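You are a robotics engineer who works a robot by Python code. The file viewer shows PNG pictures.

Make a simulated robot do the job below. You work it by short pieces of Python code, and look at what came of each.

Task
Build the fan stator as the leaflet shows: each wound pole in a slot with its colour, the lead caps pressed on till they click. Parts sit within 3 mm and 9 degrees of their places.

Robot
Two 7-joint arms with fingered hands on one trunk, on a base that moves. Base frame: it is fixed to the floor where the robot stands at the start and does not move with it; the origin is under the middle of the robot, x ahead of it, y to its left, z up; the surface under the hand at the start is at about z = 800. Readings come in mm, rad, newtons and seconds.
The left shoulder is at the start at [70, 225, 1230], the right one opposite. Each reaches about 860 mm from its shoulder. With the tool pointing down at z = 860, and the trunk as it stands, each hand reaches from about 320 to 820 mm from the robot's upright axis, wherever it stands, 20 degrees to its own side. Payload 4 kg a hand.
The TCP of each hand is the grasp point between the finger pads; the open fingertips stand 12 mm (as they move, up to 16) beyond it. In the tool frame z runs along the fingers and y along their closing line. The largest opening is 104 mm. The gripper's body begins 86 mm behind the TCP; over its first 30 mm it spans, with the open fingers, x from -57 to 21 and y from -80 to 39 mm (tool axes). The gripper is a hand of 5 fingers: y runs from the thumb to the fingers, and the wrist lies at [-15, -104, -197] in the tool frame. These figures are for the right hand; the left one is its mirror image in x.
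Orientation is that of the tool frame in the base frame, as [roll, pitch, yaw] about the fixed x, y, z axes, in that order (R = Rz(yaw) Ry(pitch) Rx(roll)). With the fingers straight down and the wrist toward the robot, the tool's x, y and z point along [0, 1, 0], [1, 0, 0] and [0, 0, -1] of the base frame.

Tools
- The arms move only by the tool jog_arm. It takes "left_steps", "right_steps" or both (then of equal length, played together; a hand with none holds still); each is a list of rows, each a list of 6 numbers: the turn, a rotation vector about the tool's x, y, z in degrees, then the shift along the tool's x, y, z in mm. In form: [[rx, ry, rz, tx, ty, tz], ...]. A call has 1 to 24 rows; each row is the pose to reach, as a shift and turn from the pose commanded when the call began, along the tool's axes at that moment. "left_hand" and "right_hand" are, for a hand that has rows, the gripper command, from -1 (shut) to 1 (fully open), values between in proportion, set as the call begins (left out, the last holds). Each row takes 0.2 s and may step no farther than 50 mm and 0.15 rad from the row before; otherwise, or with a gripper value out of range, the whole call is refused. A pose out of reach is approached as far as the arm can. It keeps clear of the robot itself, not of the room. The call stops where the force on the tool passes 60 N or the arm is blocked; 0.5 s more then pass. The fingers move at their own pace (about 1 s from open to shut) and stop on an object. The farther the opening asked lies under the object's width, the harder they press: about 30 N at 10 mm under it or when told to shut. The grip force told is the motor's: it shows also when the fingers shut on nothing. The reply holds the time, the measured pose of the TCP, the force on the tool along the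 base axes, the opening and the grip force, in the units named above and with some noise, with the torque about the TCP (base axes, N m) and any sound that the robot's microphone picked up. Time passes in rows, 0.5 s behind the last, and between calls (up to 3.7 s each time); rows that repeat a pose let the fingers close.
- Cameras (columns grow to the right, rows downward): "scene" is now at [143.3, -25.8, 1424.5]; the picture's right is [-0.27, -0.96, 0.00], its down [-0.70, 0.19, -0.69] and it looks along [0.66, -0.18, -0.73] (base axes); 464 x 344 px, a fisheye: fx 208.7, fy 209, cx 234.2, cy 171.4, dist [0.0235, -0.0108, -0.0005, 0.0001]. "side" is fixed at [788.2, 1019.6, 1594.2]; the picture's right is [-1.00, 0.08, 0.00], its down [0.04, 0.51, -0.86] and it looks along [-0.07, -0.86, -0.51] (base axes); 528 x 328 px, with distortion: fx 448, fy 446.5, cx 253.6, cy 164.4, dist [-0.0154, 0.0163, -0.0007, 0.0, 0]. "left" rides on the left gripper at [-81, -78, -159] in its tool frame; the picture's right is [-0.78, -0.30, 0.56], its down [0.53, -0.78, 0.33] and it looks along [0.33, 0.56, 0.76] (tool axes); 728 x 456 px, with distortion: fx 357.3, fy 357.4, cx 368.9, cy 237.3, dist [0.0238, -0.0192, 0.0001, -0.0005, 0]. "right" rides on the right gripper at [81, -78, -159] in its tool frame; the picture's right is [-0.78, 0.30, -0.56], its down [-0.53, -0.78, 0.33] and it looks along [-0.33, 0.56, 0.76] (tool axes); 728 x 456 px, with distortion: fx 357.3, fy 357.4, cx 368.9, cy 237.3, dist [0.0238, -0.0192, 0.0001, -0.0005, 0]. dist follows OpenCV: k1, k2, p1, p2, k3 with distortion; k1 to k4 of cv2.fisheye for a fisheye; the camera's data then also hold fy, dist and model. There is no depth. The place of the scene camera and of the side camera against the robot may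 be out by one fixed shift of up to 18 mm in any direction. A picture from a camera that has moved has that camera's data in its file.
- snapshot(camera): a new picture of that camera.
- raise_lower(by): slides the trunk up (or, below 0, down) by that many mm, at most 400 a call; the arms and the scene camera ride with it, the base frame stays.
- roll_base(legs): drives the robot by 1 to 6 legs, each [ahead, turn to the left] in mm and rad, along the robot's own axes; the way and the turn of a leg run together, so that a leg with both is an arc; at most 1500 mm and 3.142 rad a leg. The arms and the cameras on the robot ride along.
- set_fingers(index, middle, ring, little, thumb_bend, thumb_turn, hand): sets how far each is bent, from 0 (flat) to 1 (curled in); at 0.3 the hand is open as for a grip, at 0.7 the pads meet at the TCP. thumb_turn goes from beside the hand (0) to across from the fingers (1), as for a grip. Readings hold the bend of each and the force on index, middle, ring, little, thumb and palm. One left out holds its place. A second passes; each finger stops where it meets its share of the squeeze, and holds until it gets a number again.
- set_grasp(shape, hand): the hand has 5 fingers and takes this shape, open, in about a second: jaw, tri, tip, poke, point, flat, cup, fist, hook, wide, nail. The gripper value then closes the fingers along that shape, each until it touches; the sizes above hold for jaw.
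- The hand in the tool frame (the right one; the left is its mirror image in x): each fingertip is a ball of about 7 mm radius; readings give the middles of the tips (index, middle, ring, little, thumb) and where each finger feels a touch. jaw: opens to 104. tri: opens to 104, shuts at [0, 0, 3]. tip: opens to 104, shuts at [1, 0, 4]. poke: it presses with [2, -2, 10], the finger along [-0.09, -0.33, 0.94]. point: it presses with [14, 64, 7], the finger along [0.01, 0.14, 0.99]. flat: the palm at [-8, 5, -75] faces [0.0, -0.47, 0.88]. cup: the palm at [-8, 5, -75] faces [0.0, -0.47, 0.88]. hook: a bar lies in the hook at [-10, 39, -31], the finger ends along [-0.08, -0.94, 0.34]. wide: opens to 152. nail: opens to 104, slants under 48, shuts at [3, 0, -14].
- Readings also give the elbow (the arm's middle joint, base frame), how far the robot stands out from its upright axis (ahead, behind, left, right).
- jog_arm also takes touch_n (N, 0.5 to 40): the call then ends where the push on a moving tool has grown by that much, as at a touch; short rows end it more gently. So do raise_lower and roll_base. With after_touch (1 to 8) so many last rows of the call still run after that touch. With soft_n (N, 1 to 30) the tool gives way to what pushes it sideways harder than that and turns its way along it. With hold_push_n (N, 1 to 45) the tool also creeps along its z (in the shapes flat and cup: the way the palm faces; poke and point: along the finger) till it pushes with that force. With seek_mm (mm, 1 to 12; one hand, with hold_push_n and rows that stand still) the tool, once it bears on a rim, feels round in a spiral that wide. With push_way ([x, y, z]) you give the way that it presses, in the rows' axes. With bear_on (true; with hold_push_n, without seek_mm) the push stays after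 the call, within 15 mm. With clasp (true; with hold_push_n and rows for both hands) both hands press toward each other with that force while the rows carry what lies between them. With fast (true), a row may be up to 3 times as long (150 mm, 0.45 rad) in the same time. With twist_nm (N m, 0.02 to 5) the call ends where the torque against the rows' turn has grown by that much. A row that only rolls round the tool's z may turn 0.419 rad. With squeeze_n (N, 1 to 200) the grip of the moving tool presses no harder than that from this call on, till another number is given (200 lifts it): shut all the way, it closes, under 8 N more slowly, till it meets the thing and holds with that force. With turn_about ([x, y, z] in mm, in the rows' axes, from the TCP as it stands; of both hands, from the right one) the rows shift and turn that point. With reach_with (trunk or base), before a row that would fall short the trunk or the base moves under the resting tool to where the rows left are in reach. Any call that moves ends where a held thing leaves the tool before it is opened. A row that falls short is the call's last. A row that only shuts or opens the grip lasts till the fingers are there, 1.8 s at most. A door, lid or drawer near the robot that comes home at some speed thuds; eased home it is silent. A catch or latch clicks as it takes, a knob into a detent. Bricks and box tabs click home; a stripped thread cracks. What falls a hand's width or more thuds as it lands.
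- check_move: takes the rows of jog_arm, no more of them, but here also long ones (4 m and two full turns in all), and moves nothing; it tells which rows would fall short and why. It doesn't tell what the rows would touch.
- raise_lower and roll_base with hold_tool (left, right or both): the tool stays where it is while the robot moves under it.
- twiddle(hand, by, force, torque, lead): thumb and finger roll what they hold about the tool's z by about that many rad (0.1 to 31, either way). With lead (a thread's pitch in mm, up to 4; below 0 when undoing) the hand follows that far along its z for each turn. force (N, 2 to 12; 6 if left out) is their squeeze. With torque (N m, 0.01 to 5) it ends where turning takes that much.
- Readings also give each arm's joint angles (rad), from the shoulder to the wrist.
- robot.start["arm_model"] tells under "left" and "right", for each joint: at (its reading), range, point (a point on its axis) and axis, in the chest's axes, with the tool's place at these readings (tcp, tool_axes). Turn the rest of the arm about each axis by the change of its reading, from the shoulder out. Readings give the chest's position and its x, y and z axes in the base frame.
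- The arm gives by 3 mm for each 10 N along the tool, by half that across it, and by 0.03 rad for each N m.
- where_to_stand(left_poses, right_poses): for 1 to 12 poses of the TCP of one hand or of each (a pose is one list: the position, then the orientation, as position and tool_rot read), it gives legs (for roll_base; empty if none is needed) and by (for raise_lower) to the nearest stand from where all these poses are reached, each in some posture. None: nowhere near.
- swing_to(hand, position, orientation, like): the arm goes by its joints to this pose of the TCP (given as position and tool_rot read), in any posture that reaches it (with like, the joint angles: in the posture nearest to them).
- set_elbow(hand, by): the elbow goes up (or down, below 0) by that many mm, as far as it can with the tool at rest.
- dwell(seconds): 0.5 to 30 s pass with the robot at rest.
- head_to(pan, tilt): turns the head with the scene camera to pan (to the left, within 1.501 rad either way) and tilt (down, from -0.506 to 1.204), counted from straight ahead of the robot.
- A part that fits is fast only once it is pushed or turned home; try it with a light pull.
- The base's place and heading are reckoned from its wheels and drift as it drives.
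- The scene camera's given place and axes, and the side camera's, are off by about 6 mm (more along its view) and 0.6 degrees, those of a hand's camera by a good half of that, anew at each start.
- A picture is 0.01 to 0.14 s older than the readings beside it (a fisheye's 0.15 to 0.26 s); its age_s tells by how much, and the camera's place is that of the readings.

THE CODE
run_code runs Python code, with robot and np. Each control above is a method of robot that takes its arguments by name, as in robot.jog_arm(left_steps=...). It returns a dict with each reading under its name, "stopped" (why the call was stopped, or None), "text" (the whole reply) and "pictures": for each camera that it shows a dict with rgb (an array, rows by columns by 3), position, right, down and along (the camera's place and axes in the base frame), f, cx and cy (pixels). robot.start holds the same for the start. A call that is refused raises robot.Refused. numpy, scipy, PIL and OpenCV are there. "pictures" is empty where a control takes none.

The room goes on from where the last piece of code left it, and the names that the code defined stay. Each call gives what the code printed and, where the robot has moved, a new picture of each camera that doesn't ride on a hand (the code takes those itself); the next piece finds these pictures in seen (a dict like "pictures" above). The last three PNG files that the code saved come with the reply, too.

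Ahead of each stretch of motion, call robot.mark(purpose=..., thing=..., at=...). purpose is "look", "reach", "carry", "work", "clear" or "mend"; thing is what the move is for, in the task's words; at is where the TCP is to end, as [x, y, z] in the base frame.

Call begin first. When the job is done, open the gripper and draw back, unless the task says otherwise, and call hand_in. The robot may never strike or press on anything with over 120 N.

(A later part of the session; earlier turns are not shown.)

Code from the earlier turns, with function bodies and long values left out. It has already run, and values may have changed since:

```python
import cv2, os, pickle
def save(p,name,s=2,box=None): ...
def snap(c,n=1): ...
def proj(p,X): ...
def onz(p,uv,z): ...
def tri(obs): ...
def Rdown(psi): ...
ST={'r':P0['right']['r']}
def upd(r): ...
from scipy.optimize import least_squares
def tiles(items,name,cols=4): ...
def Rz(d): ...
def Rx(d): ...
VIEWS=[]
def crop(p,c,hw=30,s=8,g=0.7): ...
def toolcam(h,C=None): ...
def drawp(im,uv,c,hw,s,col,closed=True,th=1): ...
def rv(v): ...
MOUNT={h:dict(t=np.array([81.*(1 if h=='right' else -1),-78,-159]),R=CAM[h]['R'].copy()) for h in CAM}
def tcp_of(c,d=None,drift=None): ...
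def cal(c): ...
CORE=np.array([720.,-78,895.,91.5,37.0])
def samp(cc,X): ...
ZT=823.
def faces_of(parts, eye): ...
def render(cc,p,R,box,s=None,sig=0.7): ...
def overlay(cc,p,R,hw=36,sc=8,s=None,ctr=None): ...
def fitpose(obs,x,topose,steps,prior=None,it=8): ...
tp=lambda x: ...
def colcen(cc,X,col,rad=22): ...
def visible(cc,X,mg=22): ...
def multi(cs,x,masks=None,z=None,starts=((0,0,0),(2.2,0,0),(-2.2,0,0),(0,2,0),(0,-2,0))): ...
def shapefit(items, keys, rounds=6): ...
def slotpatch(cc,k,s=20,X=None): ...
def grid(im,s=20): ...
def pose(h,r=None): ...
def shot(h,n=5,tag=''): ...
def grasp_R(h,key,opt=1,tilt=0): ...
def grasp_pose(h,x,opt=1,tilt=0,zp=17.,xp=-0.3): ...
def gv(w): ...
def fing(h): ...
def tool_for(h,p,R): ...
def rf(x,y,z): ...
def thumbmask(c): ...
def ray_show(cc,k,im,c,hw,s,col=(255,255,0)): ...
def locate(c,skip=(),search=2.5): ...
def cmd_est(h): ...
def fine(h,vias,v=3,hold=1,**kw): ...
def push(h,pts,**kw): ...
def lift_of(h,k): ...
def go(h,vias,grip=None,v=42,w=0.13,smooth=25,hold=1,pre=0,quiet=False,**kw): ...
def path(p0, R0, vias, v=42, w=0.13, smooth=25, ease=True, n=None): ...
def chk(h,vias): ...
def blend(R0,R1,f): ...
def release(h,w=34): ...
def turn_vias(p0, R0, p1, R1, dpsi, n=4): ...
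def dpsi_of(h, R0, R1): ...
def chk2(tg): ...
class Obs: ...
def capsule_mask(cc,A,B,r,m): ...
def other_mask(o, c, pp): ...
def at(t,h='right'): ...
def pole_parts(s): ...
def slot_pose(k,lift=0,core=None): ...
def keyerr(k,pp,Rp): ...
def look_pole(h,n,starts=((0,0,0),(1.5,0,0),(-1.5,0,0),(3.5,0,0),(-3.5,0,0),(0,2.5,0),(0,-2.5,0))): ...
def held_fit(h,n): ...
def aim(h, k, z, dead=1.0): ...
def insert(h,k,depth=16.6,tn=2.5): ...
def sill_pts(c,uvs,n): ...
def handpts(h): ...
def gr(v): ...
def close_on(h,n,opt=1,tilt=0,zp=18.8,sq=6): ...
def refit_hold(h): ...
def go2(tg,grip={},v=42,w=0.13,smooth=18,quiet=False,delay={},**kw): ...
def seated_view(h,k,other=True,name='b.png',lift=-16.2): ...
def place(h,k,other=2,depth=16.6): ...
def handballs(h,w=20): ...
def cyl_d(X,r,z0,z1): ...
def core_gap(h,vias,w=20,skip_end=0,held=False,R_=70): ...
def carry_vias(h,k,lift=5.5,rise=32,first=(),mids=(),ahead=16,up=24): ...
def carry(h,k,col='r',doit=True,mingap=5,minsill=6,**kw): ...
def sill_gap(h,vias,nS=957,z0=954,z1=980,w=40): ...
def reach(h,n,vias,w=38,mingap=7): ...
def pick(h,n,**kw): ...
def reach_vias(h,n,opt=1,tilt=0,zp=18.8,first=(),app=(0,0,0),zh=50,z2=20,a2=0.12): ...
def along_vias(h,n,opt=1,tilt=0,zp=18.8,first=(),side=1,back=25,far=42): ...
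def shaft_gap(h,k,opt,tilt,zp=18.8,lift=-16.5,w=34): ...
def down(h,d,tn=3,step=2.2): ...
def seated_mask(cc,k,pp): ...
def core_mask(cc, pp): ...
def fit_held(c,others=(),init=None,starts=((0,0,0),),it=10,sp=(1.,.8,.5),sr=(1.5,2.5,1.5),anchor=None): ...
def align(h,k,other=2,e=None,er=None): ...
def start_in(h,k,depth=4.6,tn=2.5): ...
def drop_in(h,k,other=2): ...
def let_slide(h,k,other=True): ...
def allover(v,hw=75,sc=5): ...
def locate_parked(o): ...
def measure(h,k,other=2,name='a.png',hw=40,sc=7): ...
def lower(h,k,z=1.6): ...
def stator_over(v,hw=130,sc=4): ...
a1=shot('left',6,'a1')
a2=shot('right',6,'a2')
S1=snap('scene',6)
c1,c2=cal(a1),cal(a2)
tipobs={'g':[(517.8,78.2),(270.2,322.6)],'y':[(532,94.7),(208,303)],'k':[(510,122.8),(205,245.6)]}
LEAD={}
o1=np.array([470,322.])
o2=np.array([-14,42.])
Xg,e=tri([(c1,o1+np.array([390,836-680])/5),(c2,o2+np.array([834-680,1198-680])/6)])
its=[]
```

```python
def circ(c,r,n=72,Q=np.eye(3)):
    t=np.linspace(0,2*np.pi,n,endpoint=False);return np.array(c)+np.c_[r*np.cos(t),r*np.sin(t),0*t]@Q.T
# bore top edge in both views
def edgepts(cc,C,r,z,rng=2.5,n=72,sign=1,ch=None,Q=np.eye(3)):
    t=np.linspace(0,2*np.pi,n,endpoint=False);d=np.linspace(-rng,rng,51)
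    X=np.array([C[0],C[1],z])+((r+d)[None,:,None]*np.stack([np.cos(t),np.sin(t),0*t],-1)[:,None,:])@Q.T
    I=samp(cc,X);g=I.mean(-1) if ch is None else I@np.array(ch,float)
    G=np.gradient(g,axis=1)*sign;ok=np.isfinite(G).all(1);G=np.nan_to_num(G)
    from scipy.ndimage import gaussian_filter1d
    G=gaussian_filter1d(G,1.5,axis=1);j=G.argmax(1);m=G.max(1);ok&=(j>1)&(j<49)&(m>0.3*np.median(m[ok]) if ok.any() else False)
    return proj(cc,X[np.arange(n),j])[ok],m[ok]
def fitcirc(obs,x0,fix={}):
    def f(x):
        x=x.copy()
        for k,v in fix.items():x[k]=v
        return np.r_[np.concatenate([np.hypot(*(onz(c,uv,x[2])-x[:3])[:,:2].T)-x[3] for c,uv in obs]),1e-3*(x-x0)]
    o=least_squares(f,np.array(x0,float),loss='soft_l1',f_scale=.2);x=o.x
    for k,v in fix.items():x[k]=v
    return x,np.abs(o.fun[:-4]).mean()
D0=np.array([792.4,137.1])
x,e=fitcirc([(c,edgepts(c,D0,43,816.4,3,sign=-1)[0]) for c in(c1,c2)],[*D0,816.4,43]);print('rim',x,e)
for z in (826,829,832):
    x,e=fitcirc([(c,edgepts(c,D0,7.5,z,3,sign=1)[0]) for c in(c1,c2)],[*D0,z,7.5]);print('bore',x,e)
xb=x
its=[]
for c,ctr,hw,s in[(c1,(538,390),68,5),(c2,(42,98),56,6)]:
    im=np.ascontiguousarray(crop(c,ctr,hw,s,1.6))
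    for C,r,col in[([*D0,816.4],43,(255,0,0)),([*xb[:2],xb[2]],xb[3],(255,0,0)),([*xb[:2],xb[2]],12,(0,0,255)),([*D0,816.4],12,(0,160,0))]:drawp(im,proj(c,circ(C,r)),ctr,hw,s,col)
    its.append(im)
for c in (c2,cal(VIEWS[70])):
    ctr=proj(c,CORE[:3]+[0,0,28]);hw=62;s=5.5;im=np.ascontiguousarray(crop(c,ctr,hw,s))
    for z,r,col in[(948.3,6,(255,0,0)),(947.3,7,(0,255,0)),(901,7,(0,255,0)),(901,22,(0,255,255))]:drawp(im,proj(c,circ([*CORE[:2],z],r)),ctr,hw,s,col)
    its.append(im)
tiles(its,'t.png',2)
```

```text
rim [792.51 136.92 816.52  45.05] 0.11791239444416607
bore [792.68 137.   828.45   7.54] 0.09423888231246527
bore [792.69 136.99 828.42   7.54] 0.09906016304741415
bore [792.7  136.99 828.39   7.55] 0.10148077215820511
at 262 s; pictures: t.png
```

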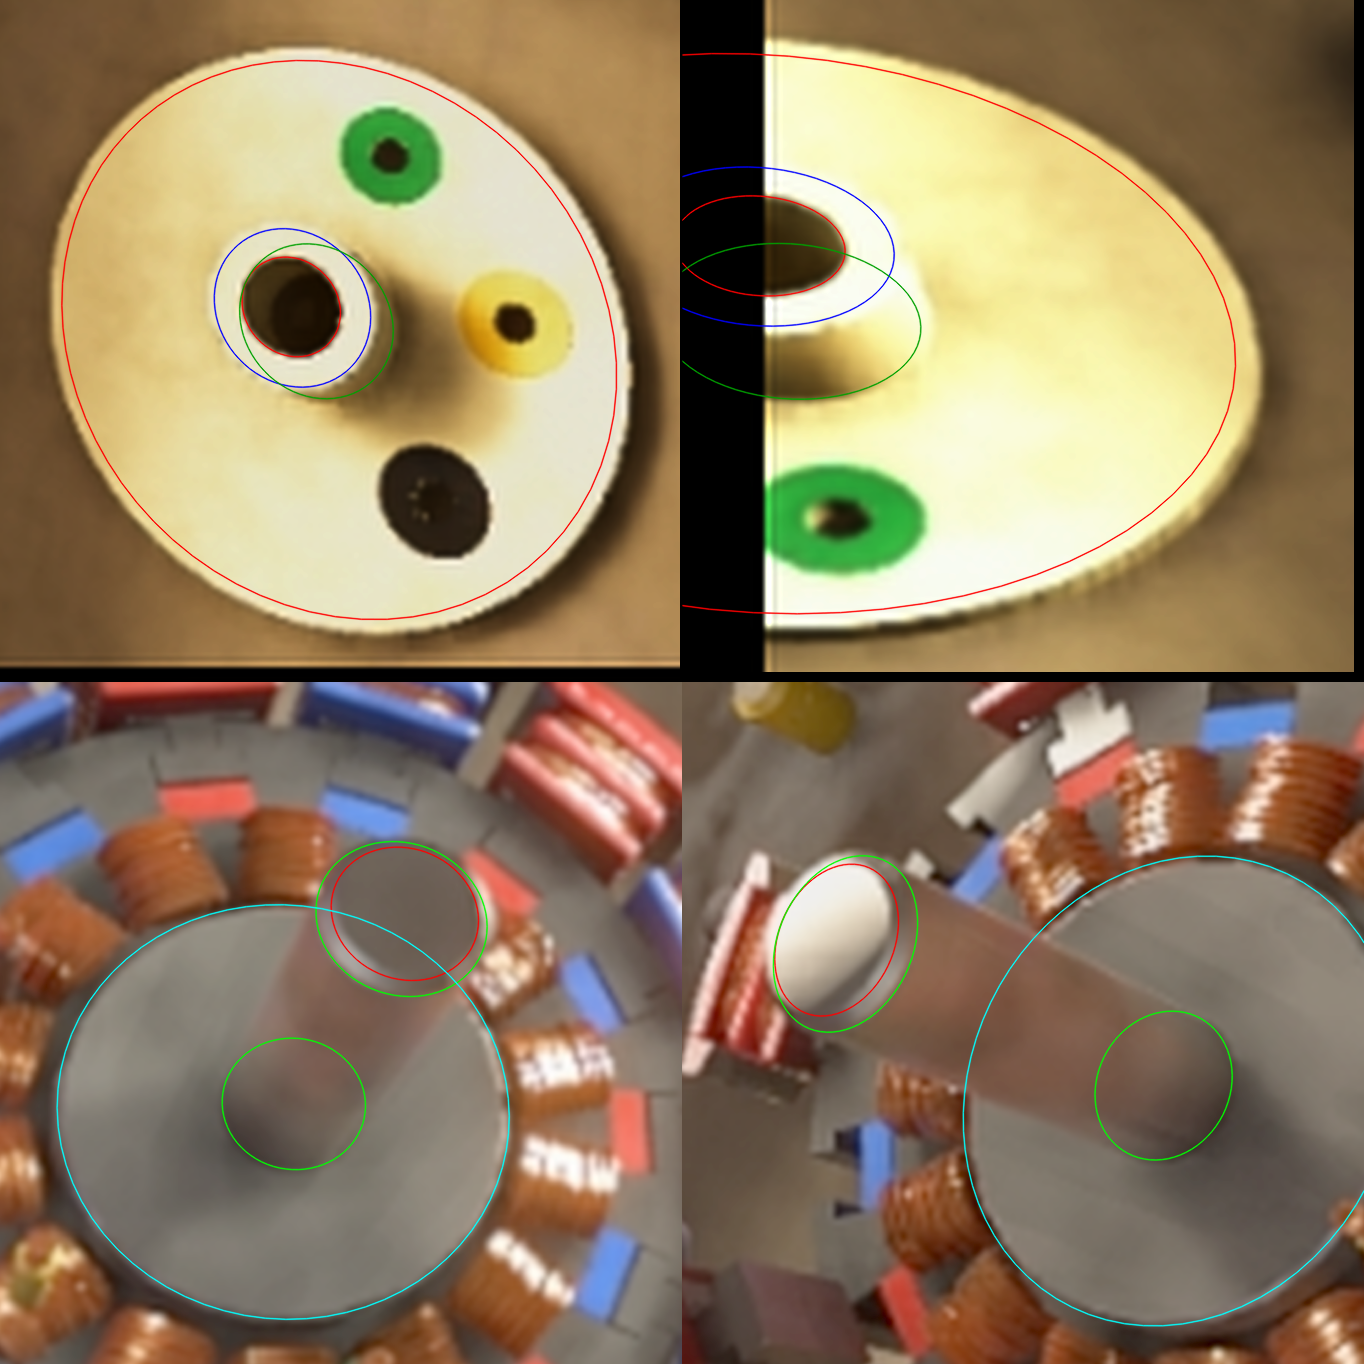

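```python
DISC=dict(c=np.array([792.6,137.0,816.4]),ang=227.0)
rough={'yc':[851,-161,822],'gc':[875,208,822],'kc':[467,-320,822],'bush':[885,112,820],'brg':[928,188,818]}
def best_views(X,n=4,only=None):
    o=[]
    for i,v in enumerate(VIEWS):
        if only and i not in only: continue
        try:c=cal(v)
        except Exception as e: continue
        d=np.array(X)-c['position']
        if d@c['along']<0.5*np.linalg.norm(d):continue
        uv=proj(c,np.array(X,float))
        if 8<uv[0]<720 and 8<uv[1]<448:o.append((np.linalg.norm(d),i,uv.round()))
    return sorted(o,key=lambda a:a[0])
for k,X in rough.items():print(k,[(int(d),i,tuple(uv.astype(int).tolist())) for d,i,uv in best_views(X)][:40])
```

```text
yc [(168, 68, (536, 428)), (170, 69, (531, 434)), (228, 46, (338, 100)), (232, 45, (341, 105)), (278, 126, (394, 79)), (279, 125, (388, 80)), (279, 87, (523, 14)), (288, 85, (534, 23)), (288, 55, (349, 437)), (290, 83, (542, 23)), (296, 81, (545, 25)), (301, 53, (332, 432)), (302, 49, (321, 431)), (302, 51, (332, 432)), (306, 47, (316, 428)), (308, 16, (173, 74)), (315, 145, (399, 363)), (316, 79, (336, 70)), (318, 43, (411, 286)), (318, 80, (337, 70)), (319, 12, (167, 90)), (319, 10, (167, 90)), (319, 141, (393, 362)), (320, 14, (168, 88)), (321, 143, (395, 363)), (325, 8, (168, 93)), (326, 31, (337, 148)), (328, 139, (384, 366)), (329, 41, (398, 291)), (330, 76, (386, 171)), (331, 39, (394, 291)), (331, 37, (394, 291)), (332, 147, (384, 364)), (333, 35, (398, 286)), (334, 78, (339, 107)), (337, 165, (386, 221)), (338, 29, (327, 157)), (340, 163, (386, 224)), (341, 99, (349, 247)), (341, 97, (349, 247))]
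gc [(245, 92, (321, 282)), (245, 91, (321, 282)), (286, 89, (346, 277)), (361, 13, (432, 444)), (361, 15, (431, 443)), (361, 56, (432, 443)), (361, 44, (432, 443)), (361, 17, (432, 443)), (361, 9, (432, 443)), (361, 11, (432, 443)), (361, 18, (431, 443)), (361, 42, (432, 443)), (361, 30, (432, 443)), (361, 52, (432, 443)), (361, 20, (431, 443)), (361, 54, (432, 443)), (361, 28, (432, 443)), (361, 48, (432, 443)), (361, 50, (432, 443)), (361, 36, (432, 443)), (361, 40, (432, 444)), (361, 32, (432, 443)), (361, 38, (432, 444)), (463, 55, (420, 86)), (465, 145, (330, 11)), (467, 109, (239, 179)), (467, 141, (323, 14)), (468, 143, (328, 16)), (469, 107, (240, 181)), (470, 66, (326, 86)), (471, 49, (404, 93)), (472, 139, (314, 24)), (473, 53, (408, 93)), (474, 51, (407, 94)), (475, 47, (400, 94)), (475, 105, (252, 180)), (475, 87, (287, 286)), (476, 147, (321, 25)), (478, 111, (249, 188)), (479, 64, (334, 96))]
kc [(290, 34, (412, 135)), (293, 33, (415, 137)), (397, 7, (579, 302)), (398, 6, (578, 303)), (422, 5, (533, 324)), (443, 121, (451, 8)), (444, 117, (453, 10)), (444, 119, (454, 12)), (449, 3, (398, 353)), (452, 115, (454, 19)), (454, 123, (459, 24)), (475, 16, (532, 289)), (476, 4, (407, 314)), (483, 10, (519, 291)), (483, 12, (519, 291)), (484, 14, (517, 292)), (487, 8, (520, 283)), (514, 1, (362, 358))]
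bush [(290, 155, (65, 69)), (292, 153, (61, 74)), (302, 151, (64, 89)), (308, 157, (65, 86)), (319, 92, (259, 227)), (319, 91, (259, 227)), (355, 89, (297, 217)), (376, 13, (400, 336)), (376, 56, (401, 336)), (376, 17, (400, 336)), (376, 44, (400, 336)), (376, 15, (400, 336)), (376, 11, (400, 336)), (377, 18, (400, 335)), (377, 52, (401, 336)), (377, 30, (400, 336)), (377, 20, (400, 336)), (377, 42, (400, 335)), (377, 40, (400, 336)), (377, 28, (400, 336)), (377, 54, (401, 335)), (377, 9, (400, 336)), (377, 48, (401, 336)), (377, 36, (400, 336)), (377, 32, (400, 336)), (377, 38, (400, 336)), (377, 50, (401, 335)), (382, 162, (429, 379)), (382, 144, (429, 379)), (383, 164, (429, 379)), (383, 152, (429, 379)), (383, 154, (429, 379)), (383, 156, (429, 379)), (383, 142, (428, 380)), (383, 146, (428, 380)), (383, 158, (429, 379)), (383, 166, (428, 379)), (383, 168, (428, 379)), (383, 148, (428, 379)), (383, 140, (429, 379))]
brg [(279, 92, (268, 325)), (279, 91, (269, 325)), (320, 89, (298, 305)), (320, 104, (89, 425)), (323, 103, (84, 426)), (390, 13, (379, 427)), (390, 44, (380, 427)), (390, 56, (380, 427)), (390, 15, (379, 427)), (390, 17, (379, 427)), (390, 11, (379, 427)), (390, 18, (379, 427)), (390, 42, (379, 427)), (390, 9, (379, 427)), (390, 52, (380, 427)), (390, 30, (379, 427)), (390, 54, (380, 427)), (390, 28, (379, 427)), (390, 48, (380, 427)), (390, 20, (379, 427)), (390, 50, (380, 427)), (390, 36, (379, 427)), (390, 40, (379, 428)), (390, 32, (379, 427)), (391, 38, (379, 427)), (479, 55, (440, 127)), (479, 66, (358, 49)), (481, 145, (370, 42)), (484, 141, (363, 46)), (484, 143, (368, 47)), (486, 109, (267, 146)), (488, 107, (268, 149)), (488, 49, (423, 134)), (488, 139, (354, 54)), (488, 53, (429, 133)), (489, 64, (365, 60)), (489, 51, (428, 134)), (489, 87, (289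, 244)), (490, 62, (366, 62)), (491, 47, (419, 134))]
at 262 s; pictures: none, as the robot has not moved
```

```python
sel={'yc':[69,46,126,172,171],'gc':[92,89,56,109,55],'kc':[34,7,5,16,121],'bush':[155,92,172,171,56],'brg':[92,89,104,56,55]}
its=[];CR={}
for k,ids in sel.items():
    for i in ids:
        c=cal(VIEWS[i]);ctr=np.round(proj(c,np.array(rough[k],float)));CR[k,i]=ctr
        im=np.ascontiguousarray(crop(c,ctr,28,5));cv2.putText(im,f'{k}{i}',(2,14),0,.5,(255,255,255),1);its.append(im)
tiles(its,'t.png',5)
```

```text
at 262 s; pictures: t.png
```

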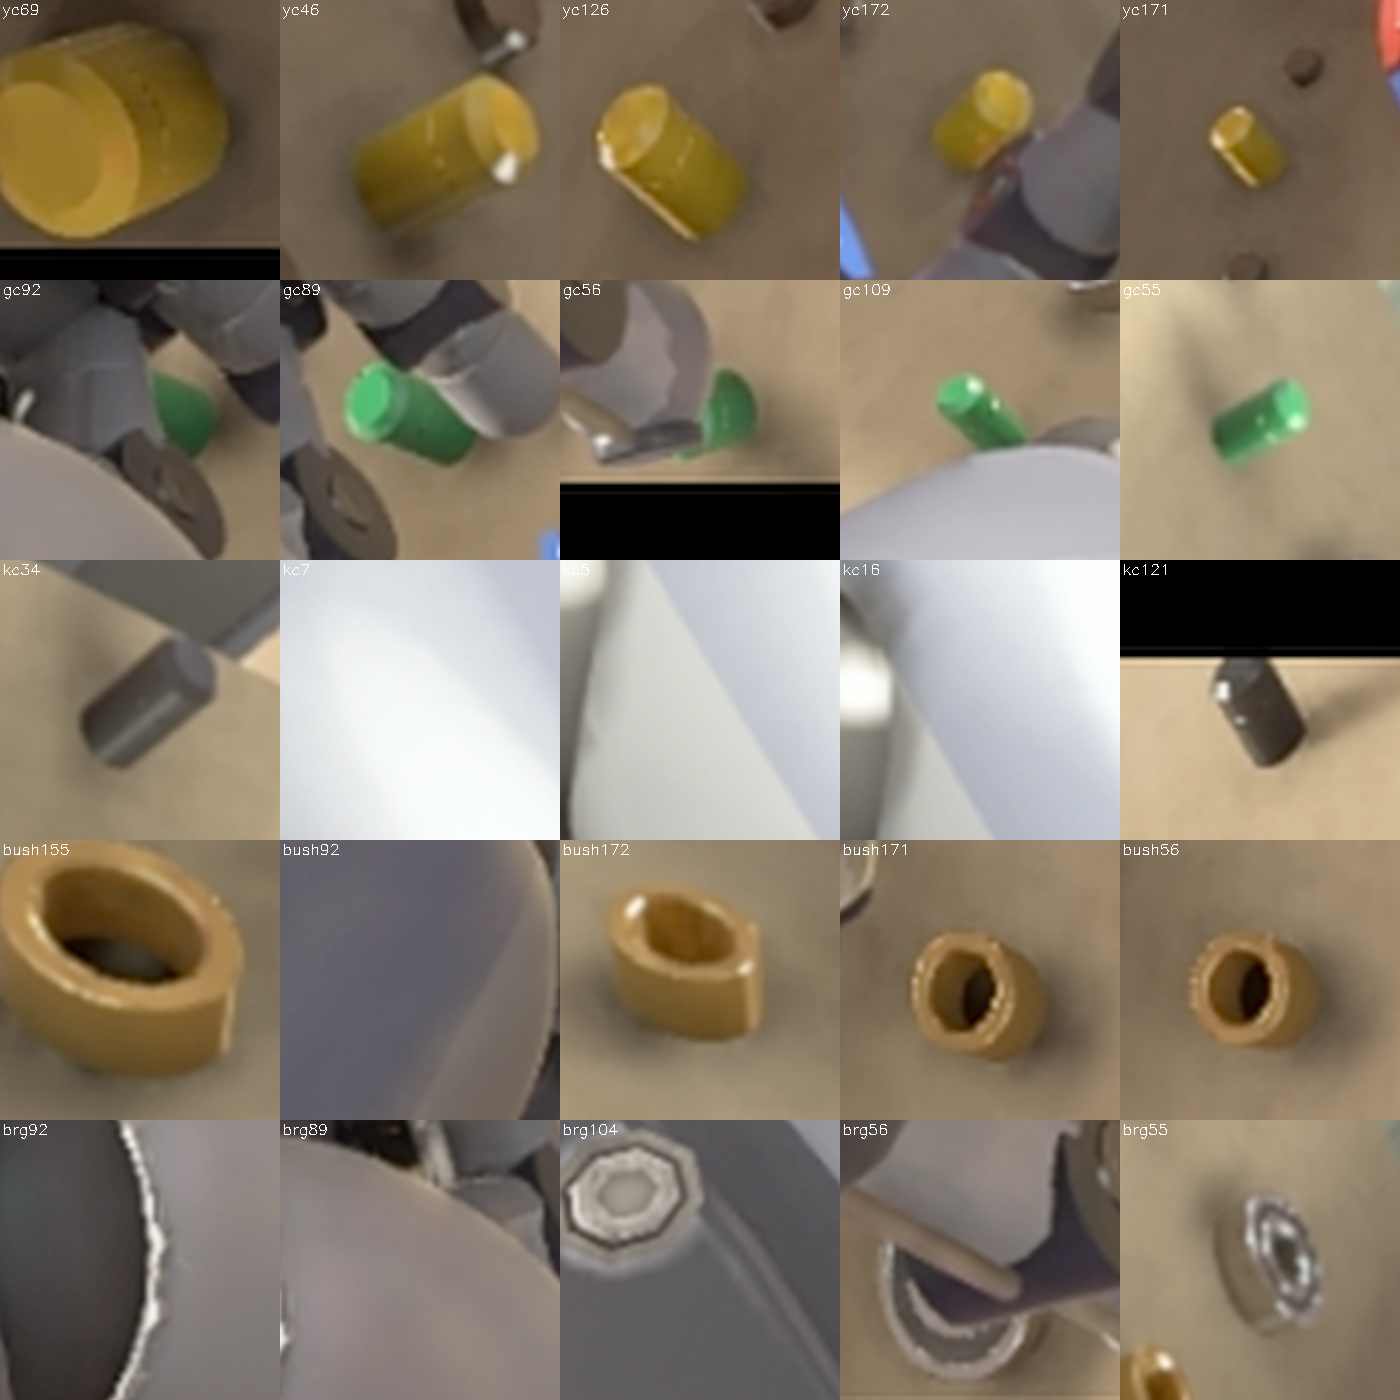

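```python
def px(k,i,x,y): return CR[k,i]-28+np.array([x%280,y%280])/5
obs={'yc':[(69,48,148),(46,505,122),(126,630,127),(172,1003,100),(171,1232,130)],'gc':[(89,367,402),(109,957,397),(55,1291,404)],'kc':[(34,196,669),(121,1239,672)],'bush':[(155,122,925),(172,684,933),(171,964,992),(56,1239,988)],'brg':[(55,1285,1255),(56,955,1290)]}
PT={}
for k,o in obs.items():
    X,e=tri([(cal(VIEWS[i]),px(k,i,x,y)) for i,x,y in o]);PT[k]=X;print(k,X,e)
def drawcyl(im,c,top,r,h,ctr,hw,s,col=(0,255,255),Q=np.eye(3),ch=0):
    top=np.array(top,float);z=Q[:,2]
    drawp(im,proj(c,circ(top,r-ch,Q=Q)),ctr,hw,s,col)
    P=proj(c,np.vstack([circ(top,r-ch,Q=Q),circ(top-z*ch,r,Q=Q),circ(top-z*h,r,Q=Q)])).astype(np.float32)
    drawp(im,cv2.convexHull(P)[:,0],ctr,hw,s,col)
its=[]
for k,ids in {'yc':[69,46,126],'gc':[89,55],'kc':[34],'bush':[155,172,171],'brg':[55,56,66]}.items():
    for i in ids:
        c=cal(VIEWS[i]);top=PT[k];ctr=proj(c,top-[0,0,8]);d=np.linalg.norm(c['position']-top);hw=357*(24 if k[1]=='c' else 30)/d*(1.5 if i in(69,155) else 1);s=170/hw
        im=np.ascontiguousarray(crop(c,ctr,hw,s));r={'bush':10.5,'brg':17}.get(k,6)
        drawcyl(im,c,top,r,top[2]-ZT,ctr,hw,s,ch=1.5 if k[1]=='c' else 0)
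        if k[1]!='c':drawp(im,proj(c,circ(top,7.5)),ctr,hw,s,(255,0,0))
        its.append(im)
tiles(its,'t.png',4)
```

```text
yc [ 854.9  -159.91  831.57] [array([-2. , -0.5]), array([-0.7, -0.1]), array([ 1.3, -1.1]), array([-0.3, -0.1]), array([-0.5,  0.1])]
gc [875.17 206.86 831.87] [array([ 1.9, -0.6]), array([ 0.2, -0.9]), array([0.4, 0.1])]
kc [ 467.99 -317.55  831.88] [array([0. , 0.4]), array([ 0.1, -0.3])]
bush [886.13 114.56 826.62] [array([-1.1, -0.2]), array([-0. ,  0.4]), array([-0.4, -0.6]), array([-0. ,  0.2])]
brg [932.29 192.02 821.46] [array([-0.2, -0.1]), array([-0.3, -0.1])]
at 262 s; pictures: t.png
```

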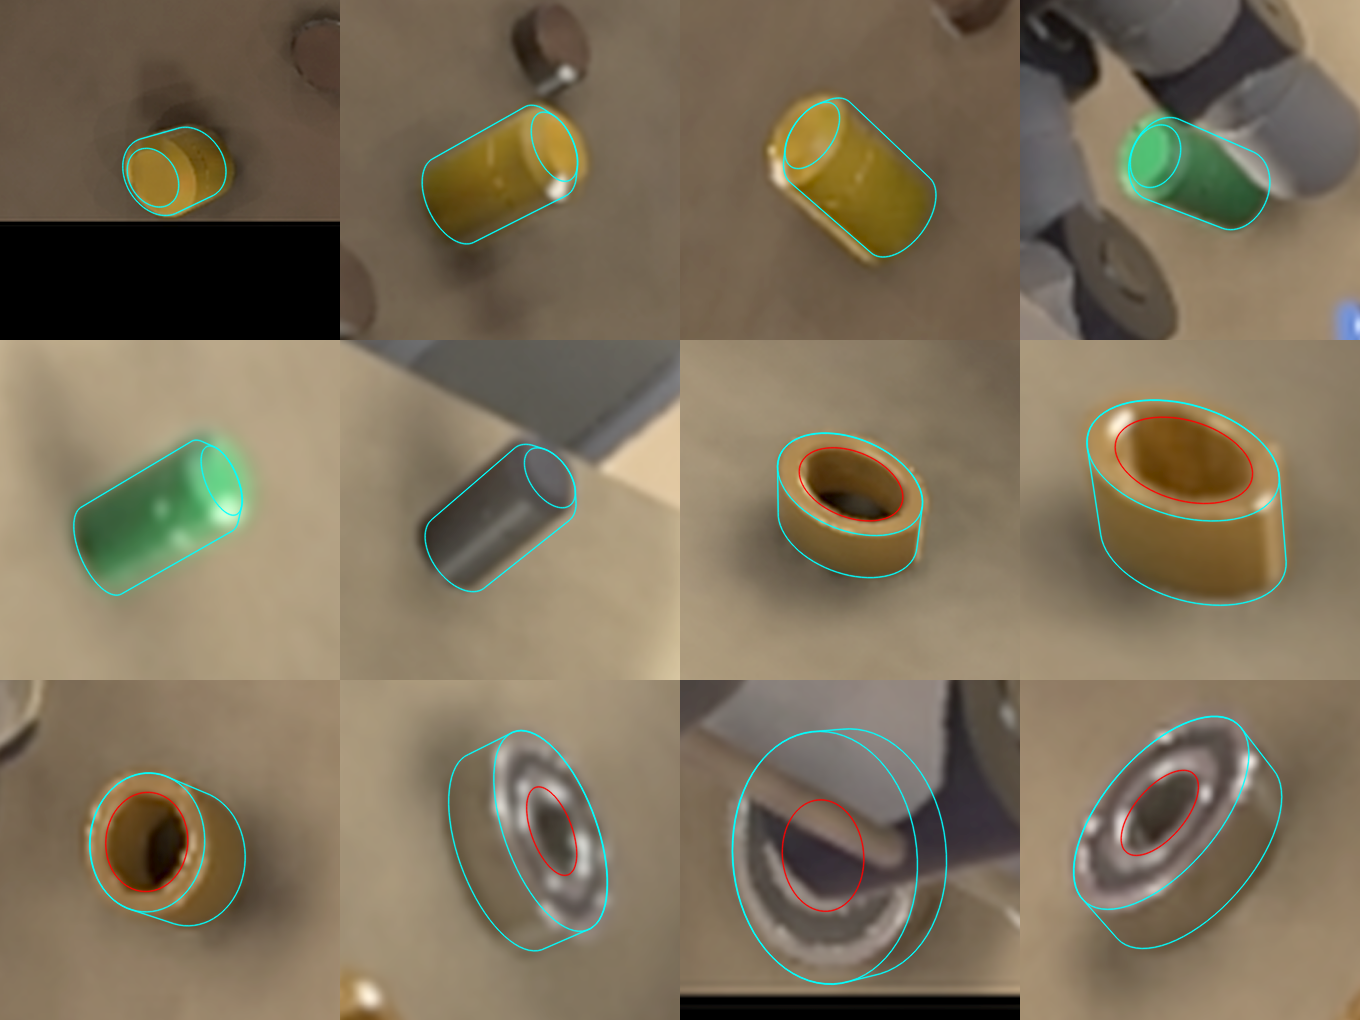

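```python
LA={'g':215.6,'y':155.6,'k':95.6}
def leadp(k,z=916.):a=np.radians(LA[k]);return np.array([CORE[0]+30*np.cos(a),CORE[1]+30*np.sin(a),z])
def camat(h,p,R):
    c=toolcam(h,MOUNT[h]);c=dict(c);c['position']=p+R@c['position']
    for k in('right','down','along'):c[k]=R@c[k]
    return c
for off,psi,rx in[((120,-140,70),70,-5),((130,-130,60),75,-5),((120,-150,60),80,0),((140,-120,50),70,0),((110,-160,70),66,0)]:
    p=rf(*off);R=Rdown(psi)@Rx(rx);c=camat('right',p,R)
    print(off,psi,p.round(),'cam',(c['position']-CORE[:3]).round(),[proj(c,X).round().tolist() for X in(CORE[:3],CORE[:3]+[0,0,53],CORE[:3]+[-45,0,60],CORE[:3]+[0,45,70],leadp('g'),leadp('k'),PT['yc'])])
    print(chk('right',[(pose('right')[0]+[0,-15,30],pose('right')[1]),(p,R)]),sill_gap('right',[(p,R)]))
robot.mark(purpose='reach',thing='cover disc',at=[793,137,828])
r=upd(robot.set_grasp(shape='tri',hand='left'));print(r['text'])
```

```text
(120, -140, 70) 70 [ 770. -257.  965.] cam [ -56. -235.  218.] [[260.0, 105.0], [287.0, 56.0], [225.0, 11.0], [301.0, -2.0], [235.0, 88.0], [269.0, 60.0], [355.0, 258.0]]
every row is in reach 106
(130, -130, 60) 75 [ 784. -252.  955.] cam [ -38. -239.  208.] [[267.0, 98.0], [296.0, 46.0], [234.0, -5.0], [314.0, -9.0], [240.0, 77.0], [280.0, 53.0], [356.0, 263.0]]
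every row is in reach 94
(120, -150, 60) 80 [ 766. -266.  955.] cam [ -47. -248.  215.] [[318.0, 90.0], [350.0, 43.0], [299.0, -7.0], [372.0, -9.0], [297.0, 69.0], [334.0, 48.0], [386.0, 254.0]]
every row is in reach 105
(140, -120, 50) 70 [ 797. -247.  945.] cam [ -25. -213.  205.] [[240.0, 66.0], [265.0, 4.0], [185.0, -56.0], [284.0, -67.0], [205.0, 44.0], [251.0, 12.0], [352.0, 242.0]]
every row is in reach 82
(110, -160, 70) 66 [ 753. -271.  965.] cam [ -72. -229.  225.] [[276.0, 82.0], [302.0, 33.0], [240.0, -10.0], [314.0, -31.0], [252.0, 68.0], [283.0, 35.0], [372.0, 230.0]]
every row is in reach 115
time: 262.8
left_position: [817.5, 123.9, 1004.3]
left_tool_rot: [2.982, 0.0, 0.174]
left_contact_force: [0.3, 0.3, -0.9]
left_ft_torque: [-0.01, 0.01, -0.04]
left_width: 94.8
left_grip_force: 0.0
left_shape: tri
left_bend: [0.31, 0.34, 0.95, 0.96, 0.35, 0.99]
left_finger forces: [0.1, 0.0, 0.0, 0.0, 0.1, 0.1]
left_fingertips: [[-8.5, 56.7, 4.4], [8.9, 53.9, 3.7], [25.1, -7.8, -55.9], [36.2, -9.2, -62.6], [0.3, -57.2, 2.2]]
left_joint angles: [2.039, 1.354, -1.965, 2.035, 1.976, -0.824, -0.407]
left_elbow: [651.7, 526.2, 1178.1]
right_position: [723.6, -134.3, 932.5]
right_tool_rot: [3.122, -0.143, 1.577]
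right_contact_force: [-0.5, -0.7, 0.2]
right_ft_torque: [0.01, 0.03, 0.0]
right_width: 31.5
right_grip_force: 0.2
right_shape: tip
right_bend: [0.57, 0.93, 0.95, 0.96, 0.59, 1.0]
right_finger forces: [0.0, 0.1, 0.0, 0.1, 0.1, 0.1]
right_fingertips: [[-0.4, 23.6, 3.9], [-8.1, -3.0, -47.7], [-24.5, -8.2, -55.8], [-37.5, -7.7, -62.1], [0.3, -24.4, 2.9]]
right_joint angles: [1.78, 0.623, -1.876, 2.04, 1.058, -0.894, 1.257]
right_elbow: [419.7, -410.7, 1193.7]
trunk travel left (down, up): [-638.0, 302.0]
robot x, y, heading: [278.8, 100.9, -0.438]
stands out: [554.0, 270.0, 614.0, 473.0]
chest position: [281.0, 99.2, 1143.2]
chest axes: [[0.9052, -0.425, -0.0001], [0.425, 0.9052, -0.0001], [0.0002, 0.0, 1.0]]
head pan, tilt: [-0.269, 0.812]
at 263 s; pictures: scene, side
```

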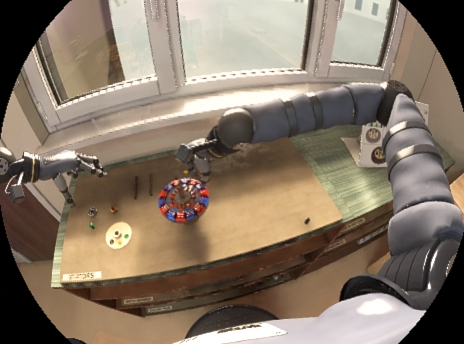

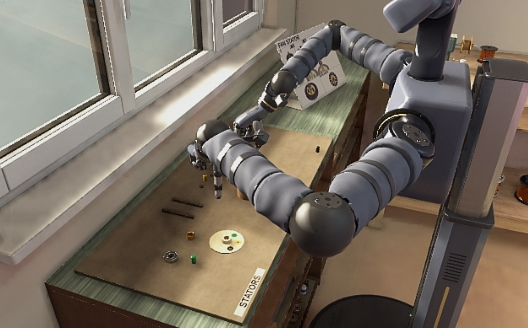

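```python
HOVR=(rf(120,-140,62),Rdown(75)@Rx(-14))
pR,RR_=pose('right')
vr=[(pR+[4,-22,22],RR_),HOVR]
PSI_D=-54.4+(DISC['ang']-215.6)
pl=np.array([792.6,137.0,862]);Rl=Rdown(PSI_D)
vl=[(pl+[0,0,25],Rl),(pl,Rl,25)]
print(chk2({'left':vl,'right':vr}),core_gap('right',vr,32))
print(chk('left',vl+[(pl-[0,0,34],Rl)]))
print(chk('left',[(np.array([*CORE[:2],985]),Rdown(-54.4)),(np.array([*CORE[:2],916]),Rdown(-54.4))]))
robot.mark(purpose='reach',thing='cover disc',at=[793,137,828])
r=go2({'left':vl,'right':vr},{'left':-0.17})
print(ST['r']['left_fingertips'])
b1=shot('left',6,'b1');b2=shot('right',8,'b2');locate(b2);print(b2.get('fit'),b2['d'])
save(b1,'b1.png',2);save(b2,'b2.png',2)
```

```text
every row is in reach [23, 32, 41, 44, 47, 50, 54, 58, 61, 64, 68, 72, 76, 80, 84, 88, 93, 97, 102, 103]
every row is in reach
every row is in reach
left t 268.3 p [790.9  136.91 862.47] psi -42.9 z [-0. -0. -1.] F [-0.2, 0.1, -0.2] T [0.03, -0.02, 0.04] w 42.6 g 0.0 stop None
right t 268.3 p [ 771.56 -256.96  956.39] psi 75.1 z [ 0.07  0.23 -0.97] F [0.3, 0.4, -0.8] T [0.02, 0.0, 0.01] w 31.5 g 0.1 stop None
[[-8.2, 28.4, 3.9], [7.3, 29.1, 3.8], [24.5, -6.9, -56.1], [36.1, -8.4, -61.9], [-0.2, -29.1, 2.6]]
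(10, 0.13) [-0.52  0.07  0.89  0.04  0.04 -0.04]
at 268 s; pictures: scene, side, b1.png, b2.png
```

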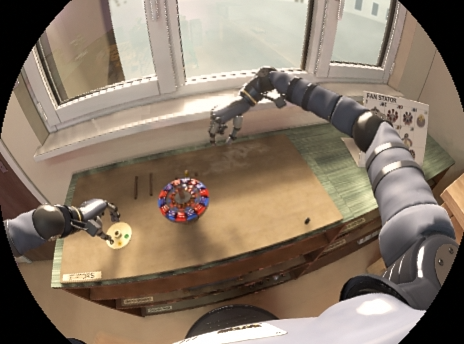

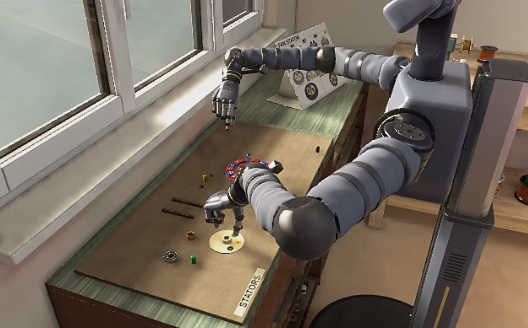

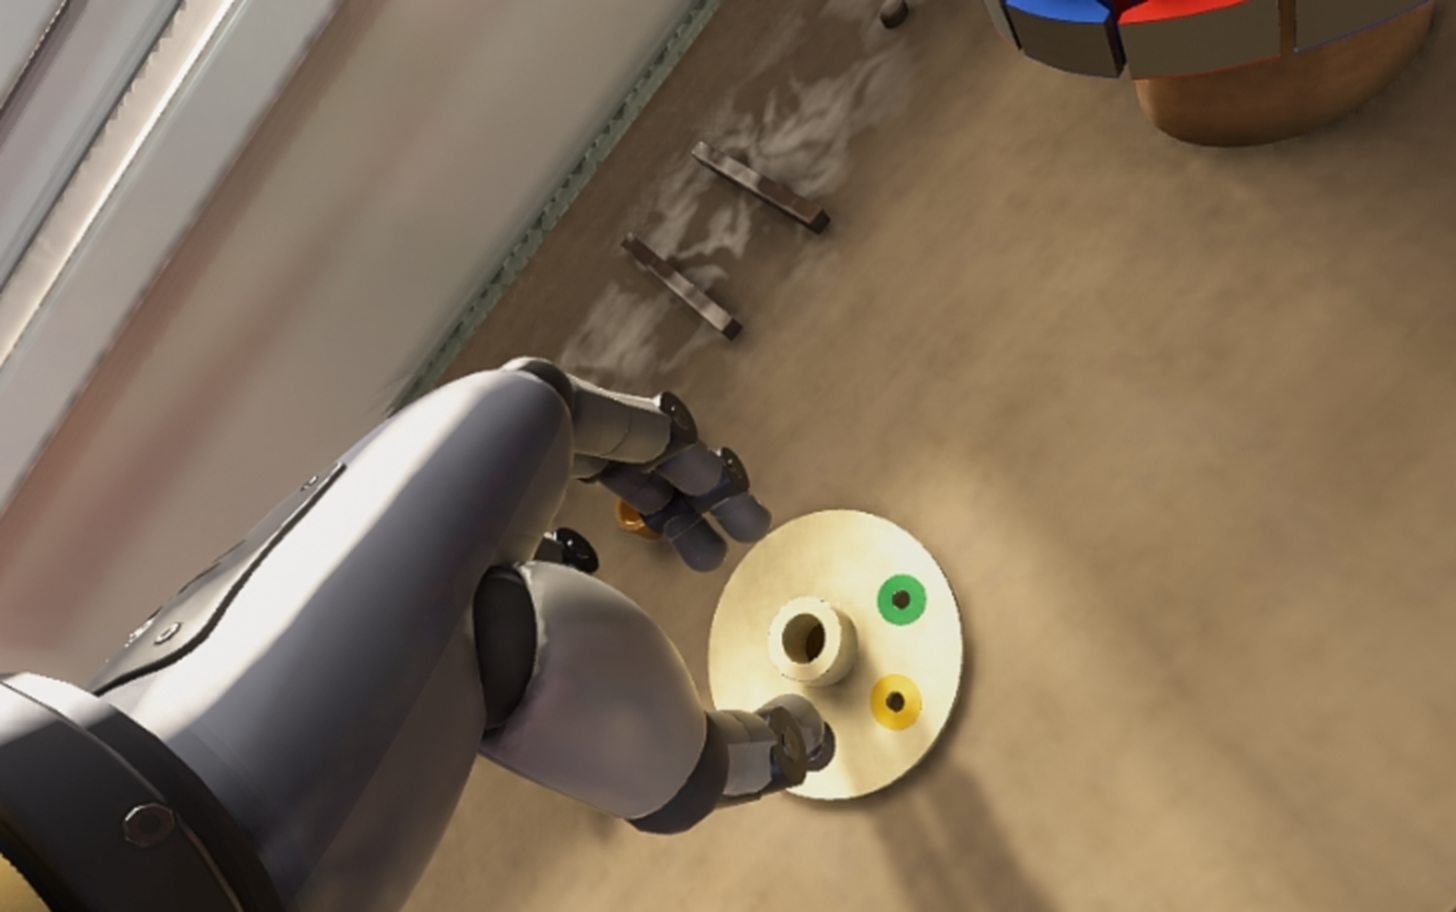

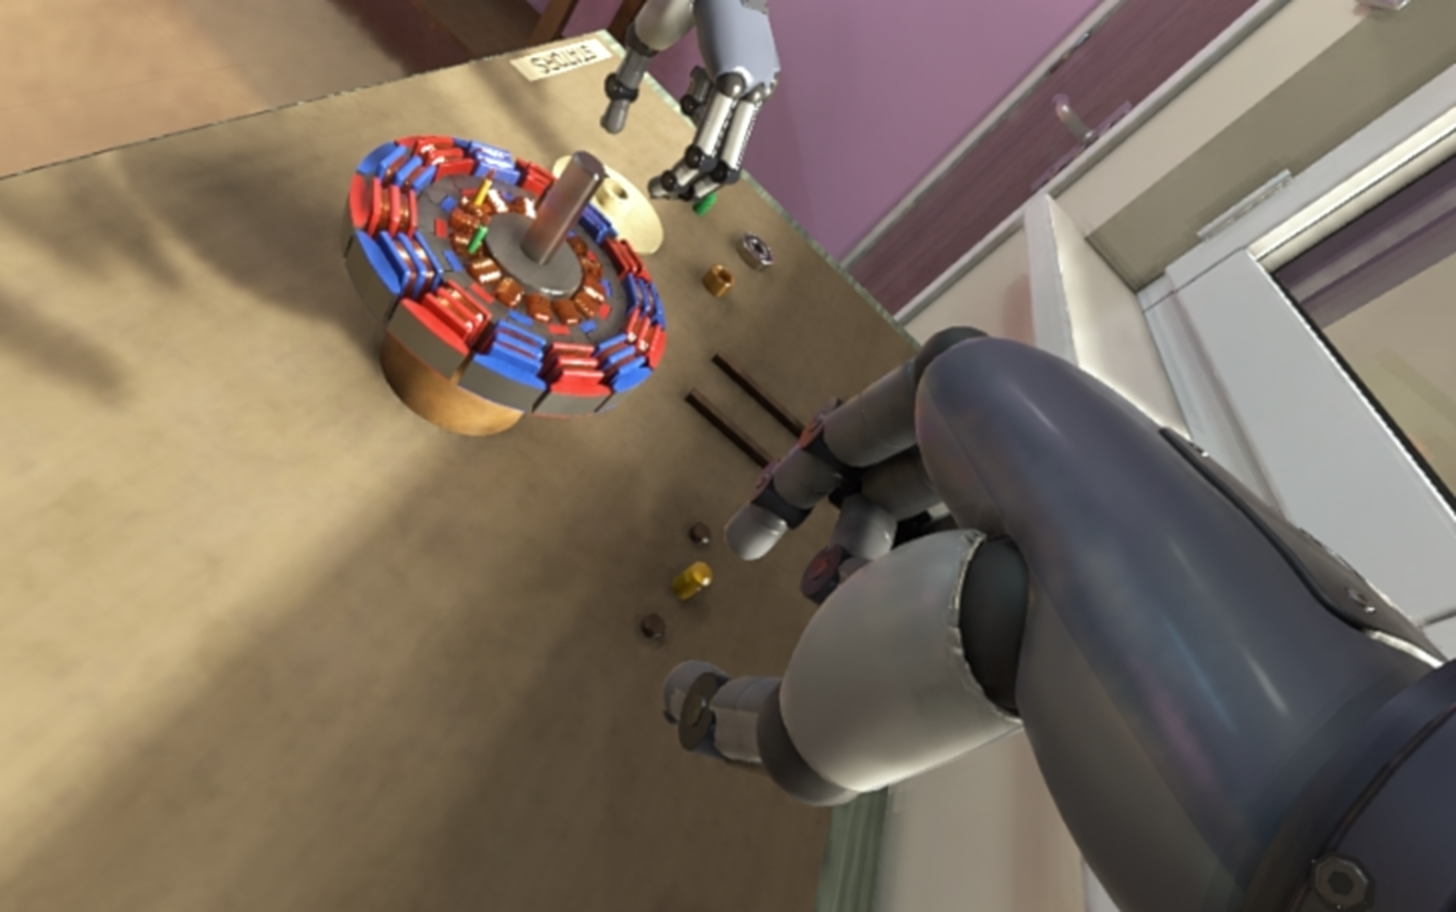

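```python
from scipy.ndimage import gaussian_filter1d
DTH=3.2;RRING=7.9
def disc_feats(T,Q,cam):
    # yields (centre in disc frame, radius, channel weights, sign, mask fn)
    F=[]
    for a,ch in((0,(1,-.3,.5)),(-60,(0,0,1)),(-120,(.5,.5,0))):
        F.append((np.array([30*np.cos(np.radians(a)),30*np.sin(np.radians(a)),0]),RRING,ch,1,None,24))
    F.append((np.array([0,0,12.]),7.55,(.33,.33,.33),1,None,30))
    F.append((np.array([0,0,0.]),45.,(.2,.5,.3),-1,'far',90))
    return F
def ring_edges(c,T,Q,F,rng):
    out=[]
    for ctr,r,ch,sg,mk,n in F:
        t=np.linspace(0,2*np.pi,n,endpoint=False);e=np.c_[np.cos(t),np.sin(t),0*t];P=ctr+r*e
        W=T+P@Q.T;uv=proj(c,W);tg=proj(c,T+(P+0.3*np.c_[-e[:,1],e[:,0],0*t])@Q.T)-uv;ou=proj(c,T+(P+0.3*e)@Q.T)-uv
        nn=np.c_[tg[:,1],-tg[:,0]];nn/=np.linalg.norm(nn,axis=1)[:,None];nn*=np.sign((nn*ou).sum(1))[:,None]
        d=np.linspace(-rng,rng,41);S=(uv[:,None]+d[None,:,None]*nn[:,None]).astype(np.float32)
        I=cv2.remap(c['rgb'].astype(np.float32),S[...,0],S[...,1],cv2.INTER_CUBIC,borderValue=(np.nan,)*3)
        G=np.gradient(I@np.array(ch,float),d,axis=1)*sg;ok=np.isfinite(G).all(1);G=gaussian_filter1d(np.nan_to_num(G),0.4/(d[1]-d[0]),axis=1)
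        j=G.argmax(1);m=G.max(1);ok&=(j>0)&(j<40)&(m>8)
        fac=((c['position']-W)*(e@Q.T)).sum(1)
        if mk=='far':ok&=fac<0
        if mk=='near':ok&=fac>0
        for i in np.where(ok)[0]:
            g0,g1,g2=G[i,j[i]-1:j[i]+2];dd=d[j[i]]+(d[1]-d[0])*0.5*(g0-g2)/(g0-2*g1+g2-1e-9)
            out.append((P[i],uv[i]+dd*nn[i],nn[i]))
    return [np.array(a) for a in zip(*out)]
def fit_rings(cams,T,Q,feats,rngs=(5,2.5,1.5),prior=(3,3,3,3,3,5),occ=None):
    T0,Q0=np.array(T,float),Q;x=np.zeros(6)
    for rng in rngs:
        Tc,Qc=T0+x[:3],rv(x[3:])@Q0;E=[]
        for c in cams:
            e=ring_edges(c,Tc,Qc,feats(Tc,Qc,c),rng)
            if occ is not None and e:
                k=~occ(c,Tc+e[0]@Qc.T);e=[a[k] for a in e]
            E.append(e)
        def f(x):
            Tq,Qq=T0+x[:3],rv(x[3:])@Q0
            e=np.concatenate([((proj(c,Tq+P@Qq.T)-uv)*nn).sum(1) for c,(P,uv,nn) in zip(cams,E)])/0.3
            return np.r_[np.sign(e)*np.sqrt(2*np.log1p(e*e/2))*0.6,x/np.array(prior)]
        o=least_squares(f,x);x=o.x
    return T0+x[:3],rv(x[3:])@Q0,E,np.median(np.abs(o.fun[:-6]))/0.6*.3
def show_rings(cams,T,Q,feats,E,hwmm=55,N=680,name='t.png',extra=None):
    its=[]
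    for n,c in enumerate(cams):
        ctr=proj(c,T);hw=357*hwmm/((T-c['position'])@c['along']);s=N/2/hw;im=np.ascontiguousarray(crop(c,ctr,hw,s,1.0))
        for C,r,*_ in feats(T,Q,c):drawp(im,proj(c,circ(T+Q@C,r,Q=Q)),ctr,hw,s,(255,0,255))
        if E:
            for q in (E[n][1]-(ctr-hw))*s:cv2.circle(im,tuple(np.round(q).astype(int).tolist()),1,(0,0,255),-1)
        if extra:extra(im,c,ctr,hw,s)
        its.append(im)
    tiles(its,name,2)
cb=cal(b1)
T,Q,E,e=fit_rings([cb],DISC['c'],Rz(DISC['ang']),disc_feats,prior=(3,3,1,.3,.3,3))
print(T,np.degrees(np.arctan2(Q[1,0],Q[0,0]))%360,Q[:,2],e);show_rings([cb],T,Q,disc_feats,E)
p,R=pose('left');print('in tool',R.T@(T-p))
DISC['T']=T;DISC['Q']=Q
```

```text
[793.48 136.87 815.84] 226.8762081949131 [ 0. -0.  1.] 0.08797498614973015
in tool [ 1.82  1.94 46.63]
at 268 s; pictures: t.png
```

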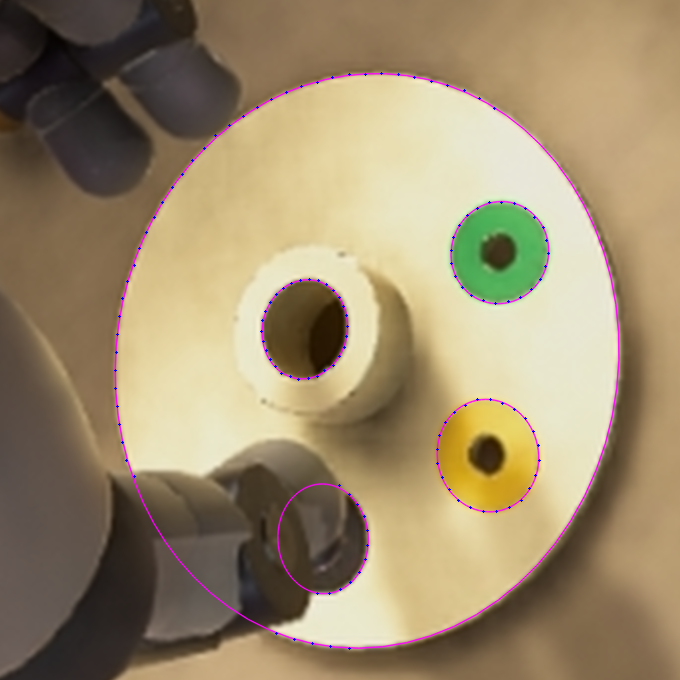

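```python
p,R=pose('left');Rg=Rdown(PSI_D);tg=DISC['T']-Rg@[0,-0.8,12.4]
r=go('left',[(tg+[0,0,14],Rg,16),(tg,Rg,7)],smooth=8,hold=2)
print(ST['r']['left_finger forces'],ST['r']['left_fingertips'])
b3=shot('left',6,'b3');cb=cal(b3)
T,Q,E,e=fit_rings([cb],DISC['T'],DISC['Q'],disc_feats,prior=(3,3,2,.3,.3,3));show_rings([cb],T,Q,disc_feats,E)
p,R=pose('left');print(T,e,'in tool',R.T@(T-p))
```

```text
left t 269.7 p [793.67 137.3  828.29] psi -42.9 z [ 0.    0.01 -1.  ] F [-0.3, 0.8, 0.5] T [-0.01, -0.01, -0.01] w 42.6 g 0.0 stop None
[0.0, 0.0, 0.0, 0.0, 0.1, 0.0] [[-8.2, 28.4, 3.9], [7.3, 29.1, 3.8], [24.5, -6.9, -56.1], [36.1, -8.4, -61.9], [-0.2, -29.1, 2.6]]
[793.1  136.76 815.49] 0.12824335319630484 in tool [-0.86 -0.02 12.79]
at 270 s; pictures: scene, side, t.png
```

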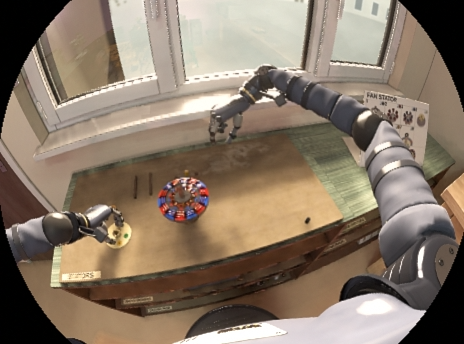

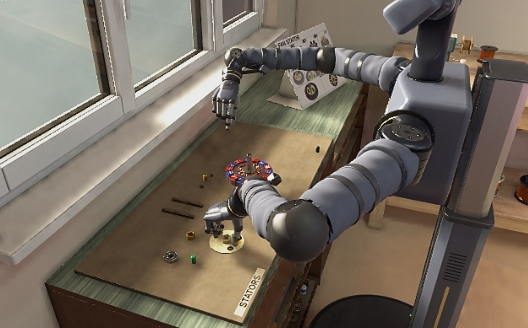

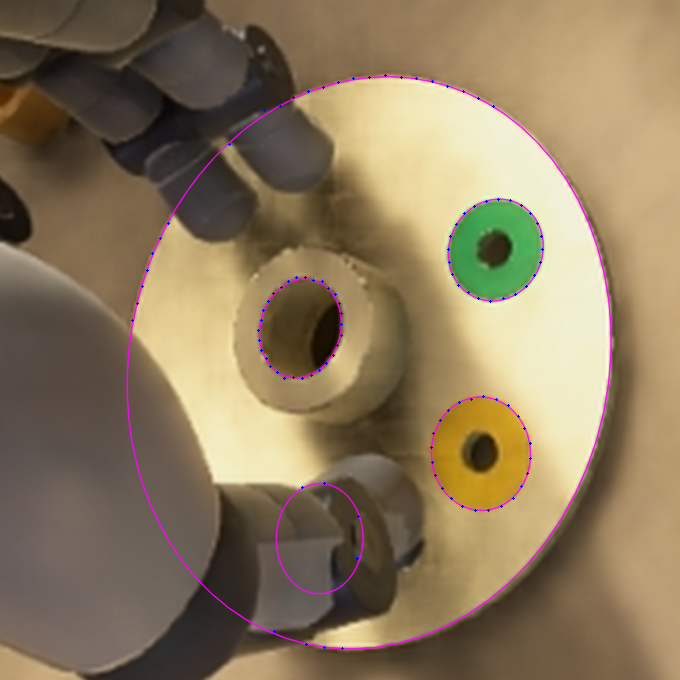

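```python
p,R=pose('left')
r=push('left',[(p-[0,0,1.0],R)]*3,grip=-1,squeeze_n=6)
def fing3(h):
    r=ST['r'];print(' tips',r[h+'_fingertips'][:2],r[h+'_fingertips'][4],'ff',r[h+'_finger forces'],[l for l in r['text'].split('\n') if l.startswith(h) and 'touch' in l])
fing3('left')
b4=shot('left',6,'b4');cb=cal(b4)
T,Q,E,e=fit_rings([cb],T,Q,disc_feats,prior=(3,3,2,3,3,3));show_rings([cb],T,Q,disc_feats,E)
p,R=pose('left');print(T,Q[:,2],e,'in tool',R.T@(T-p))
```

```text
left t 270.8 p [793.86 137.06 828.02] psi -42.9 z [ 0.  0. -1.] F [0.6, -1.3, 2.7] T [-0.02, -0.01, 0.01] w 15.6 g 2.1 stop None
 tips [[-9.1, 15.7, 5.3], [8.1, 16.1, 5.3]] [-0.3, -19.4, 3.9] ff [2.8, 1.9, 0.0, 0.0, 2.6, 0.1] ['left_touch: [[-6.5, 13.6, 9.5], [6.9, 10.9, 6.0], -, -, [-0.4, -14.2, 4.2]]']
[793.22 136.77 815.4 ] [0. 0. 1.] 0.13406237119834502 in tool [-0.72 -0.26 12.61]
at 271 s; pictures: scene, side, t.png
```

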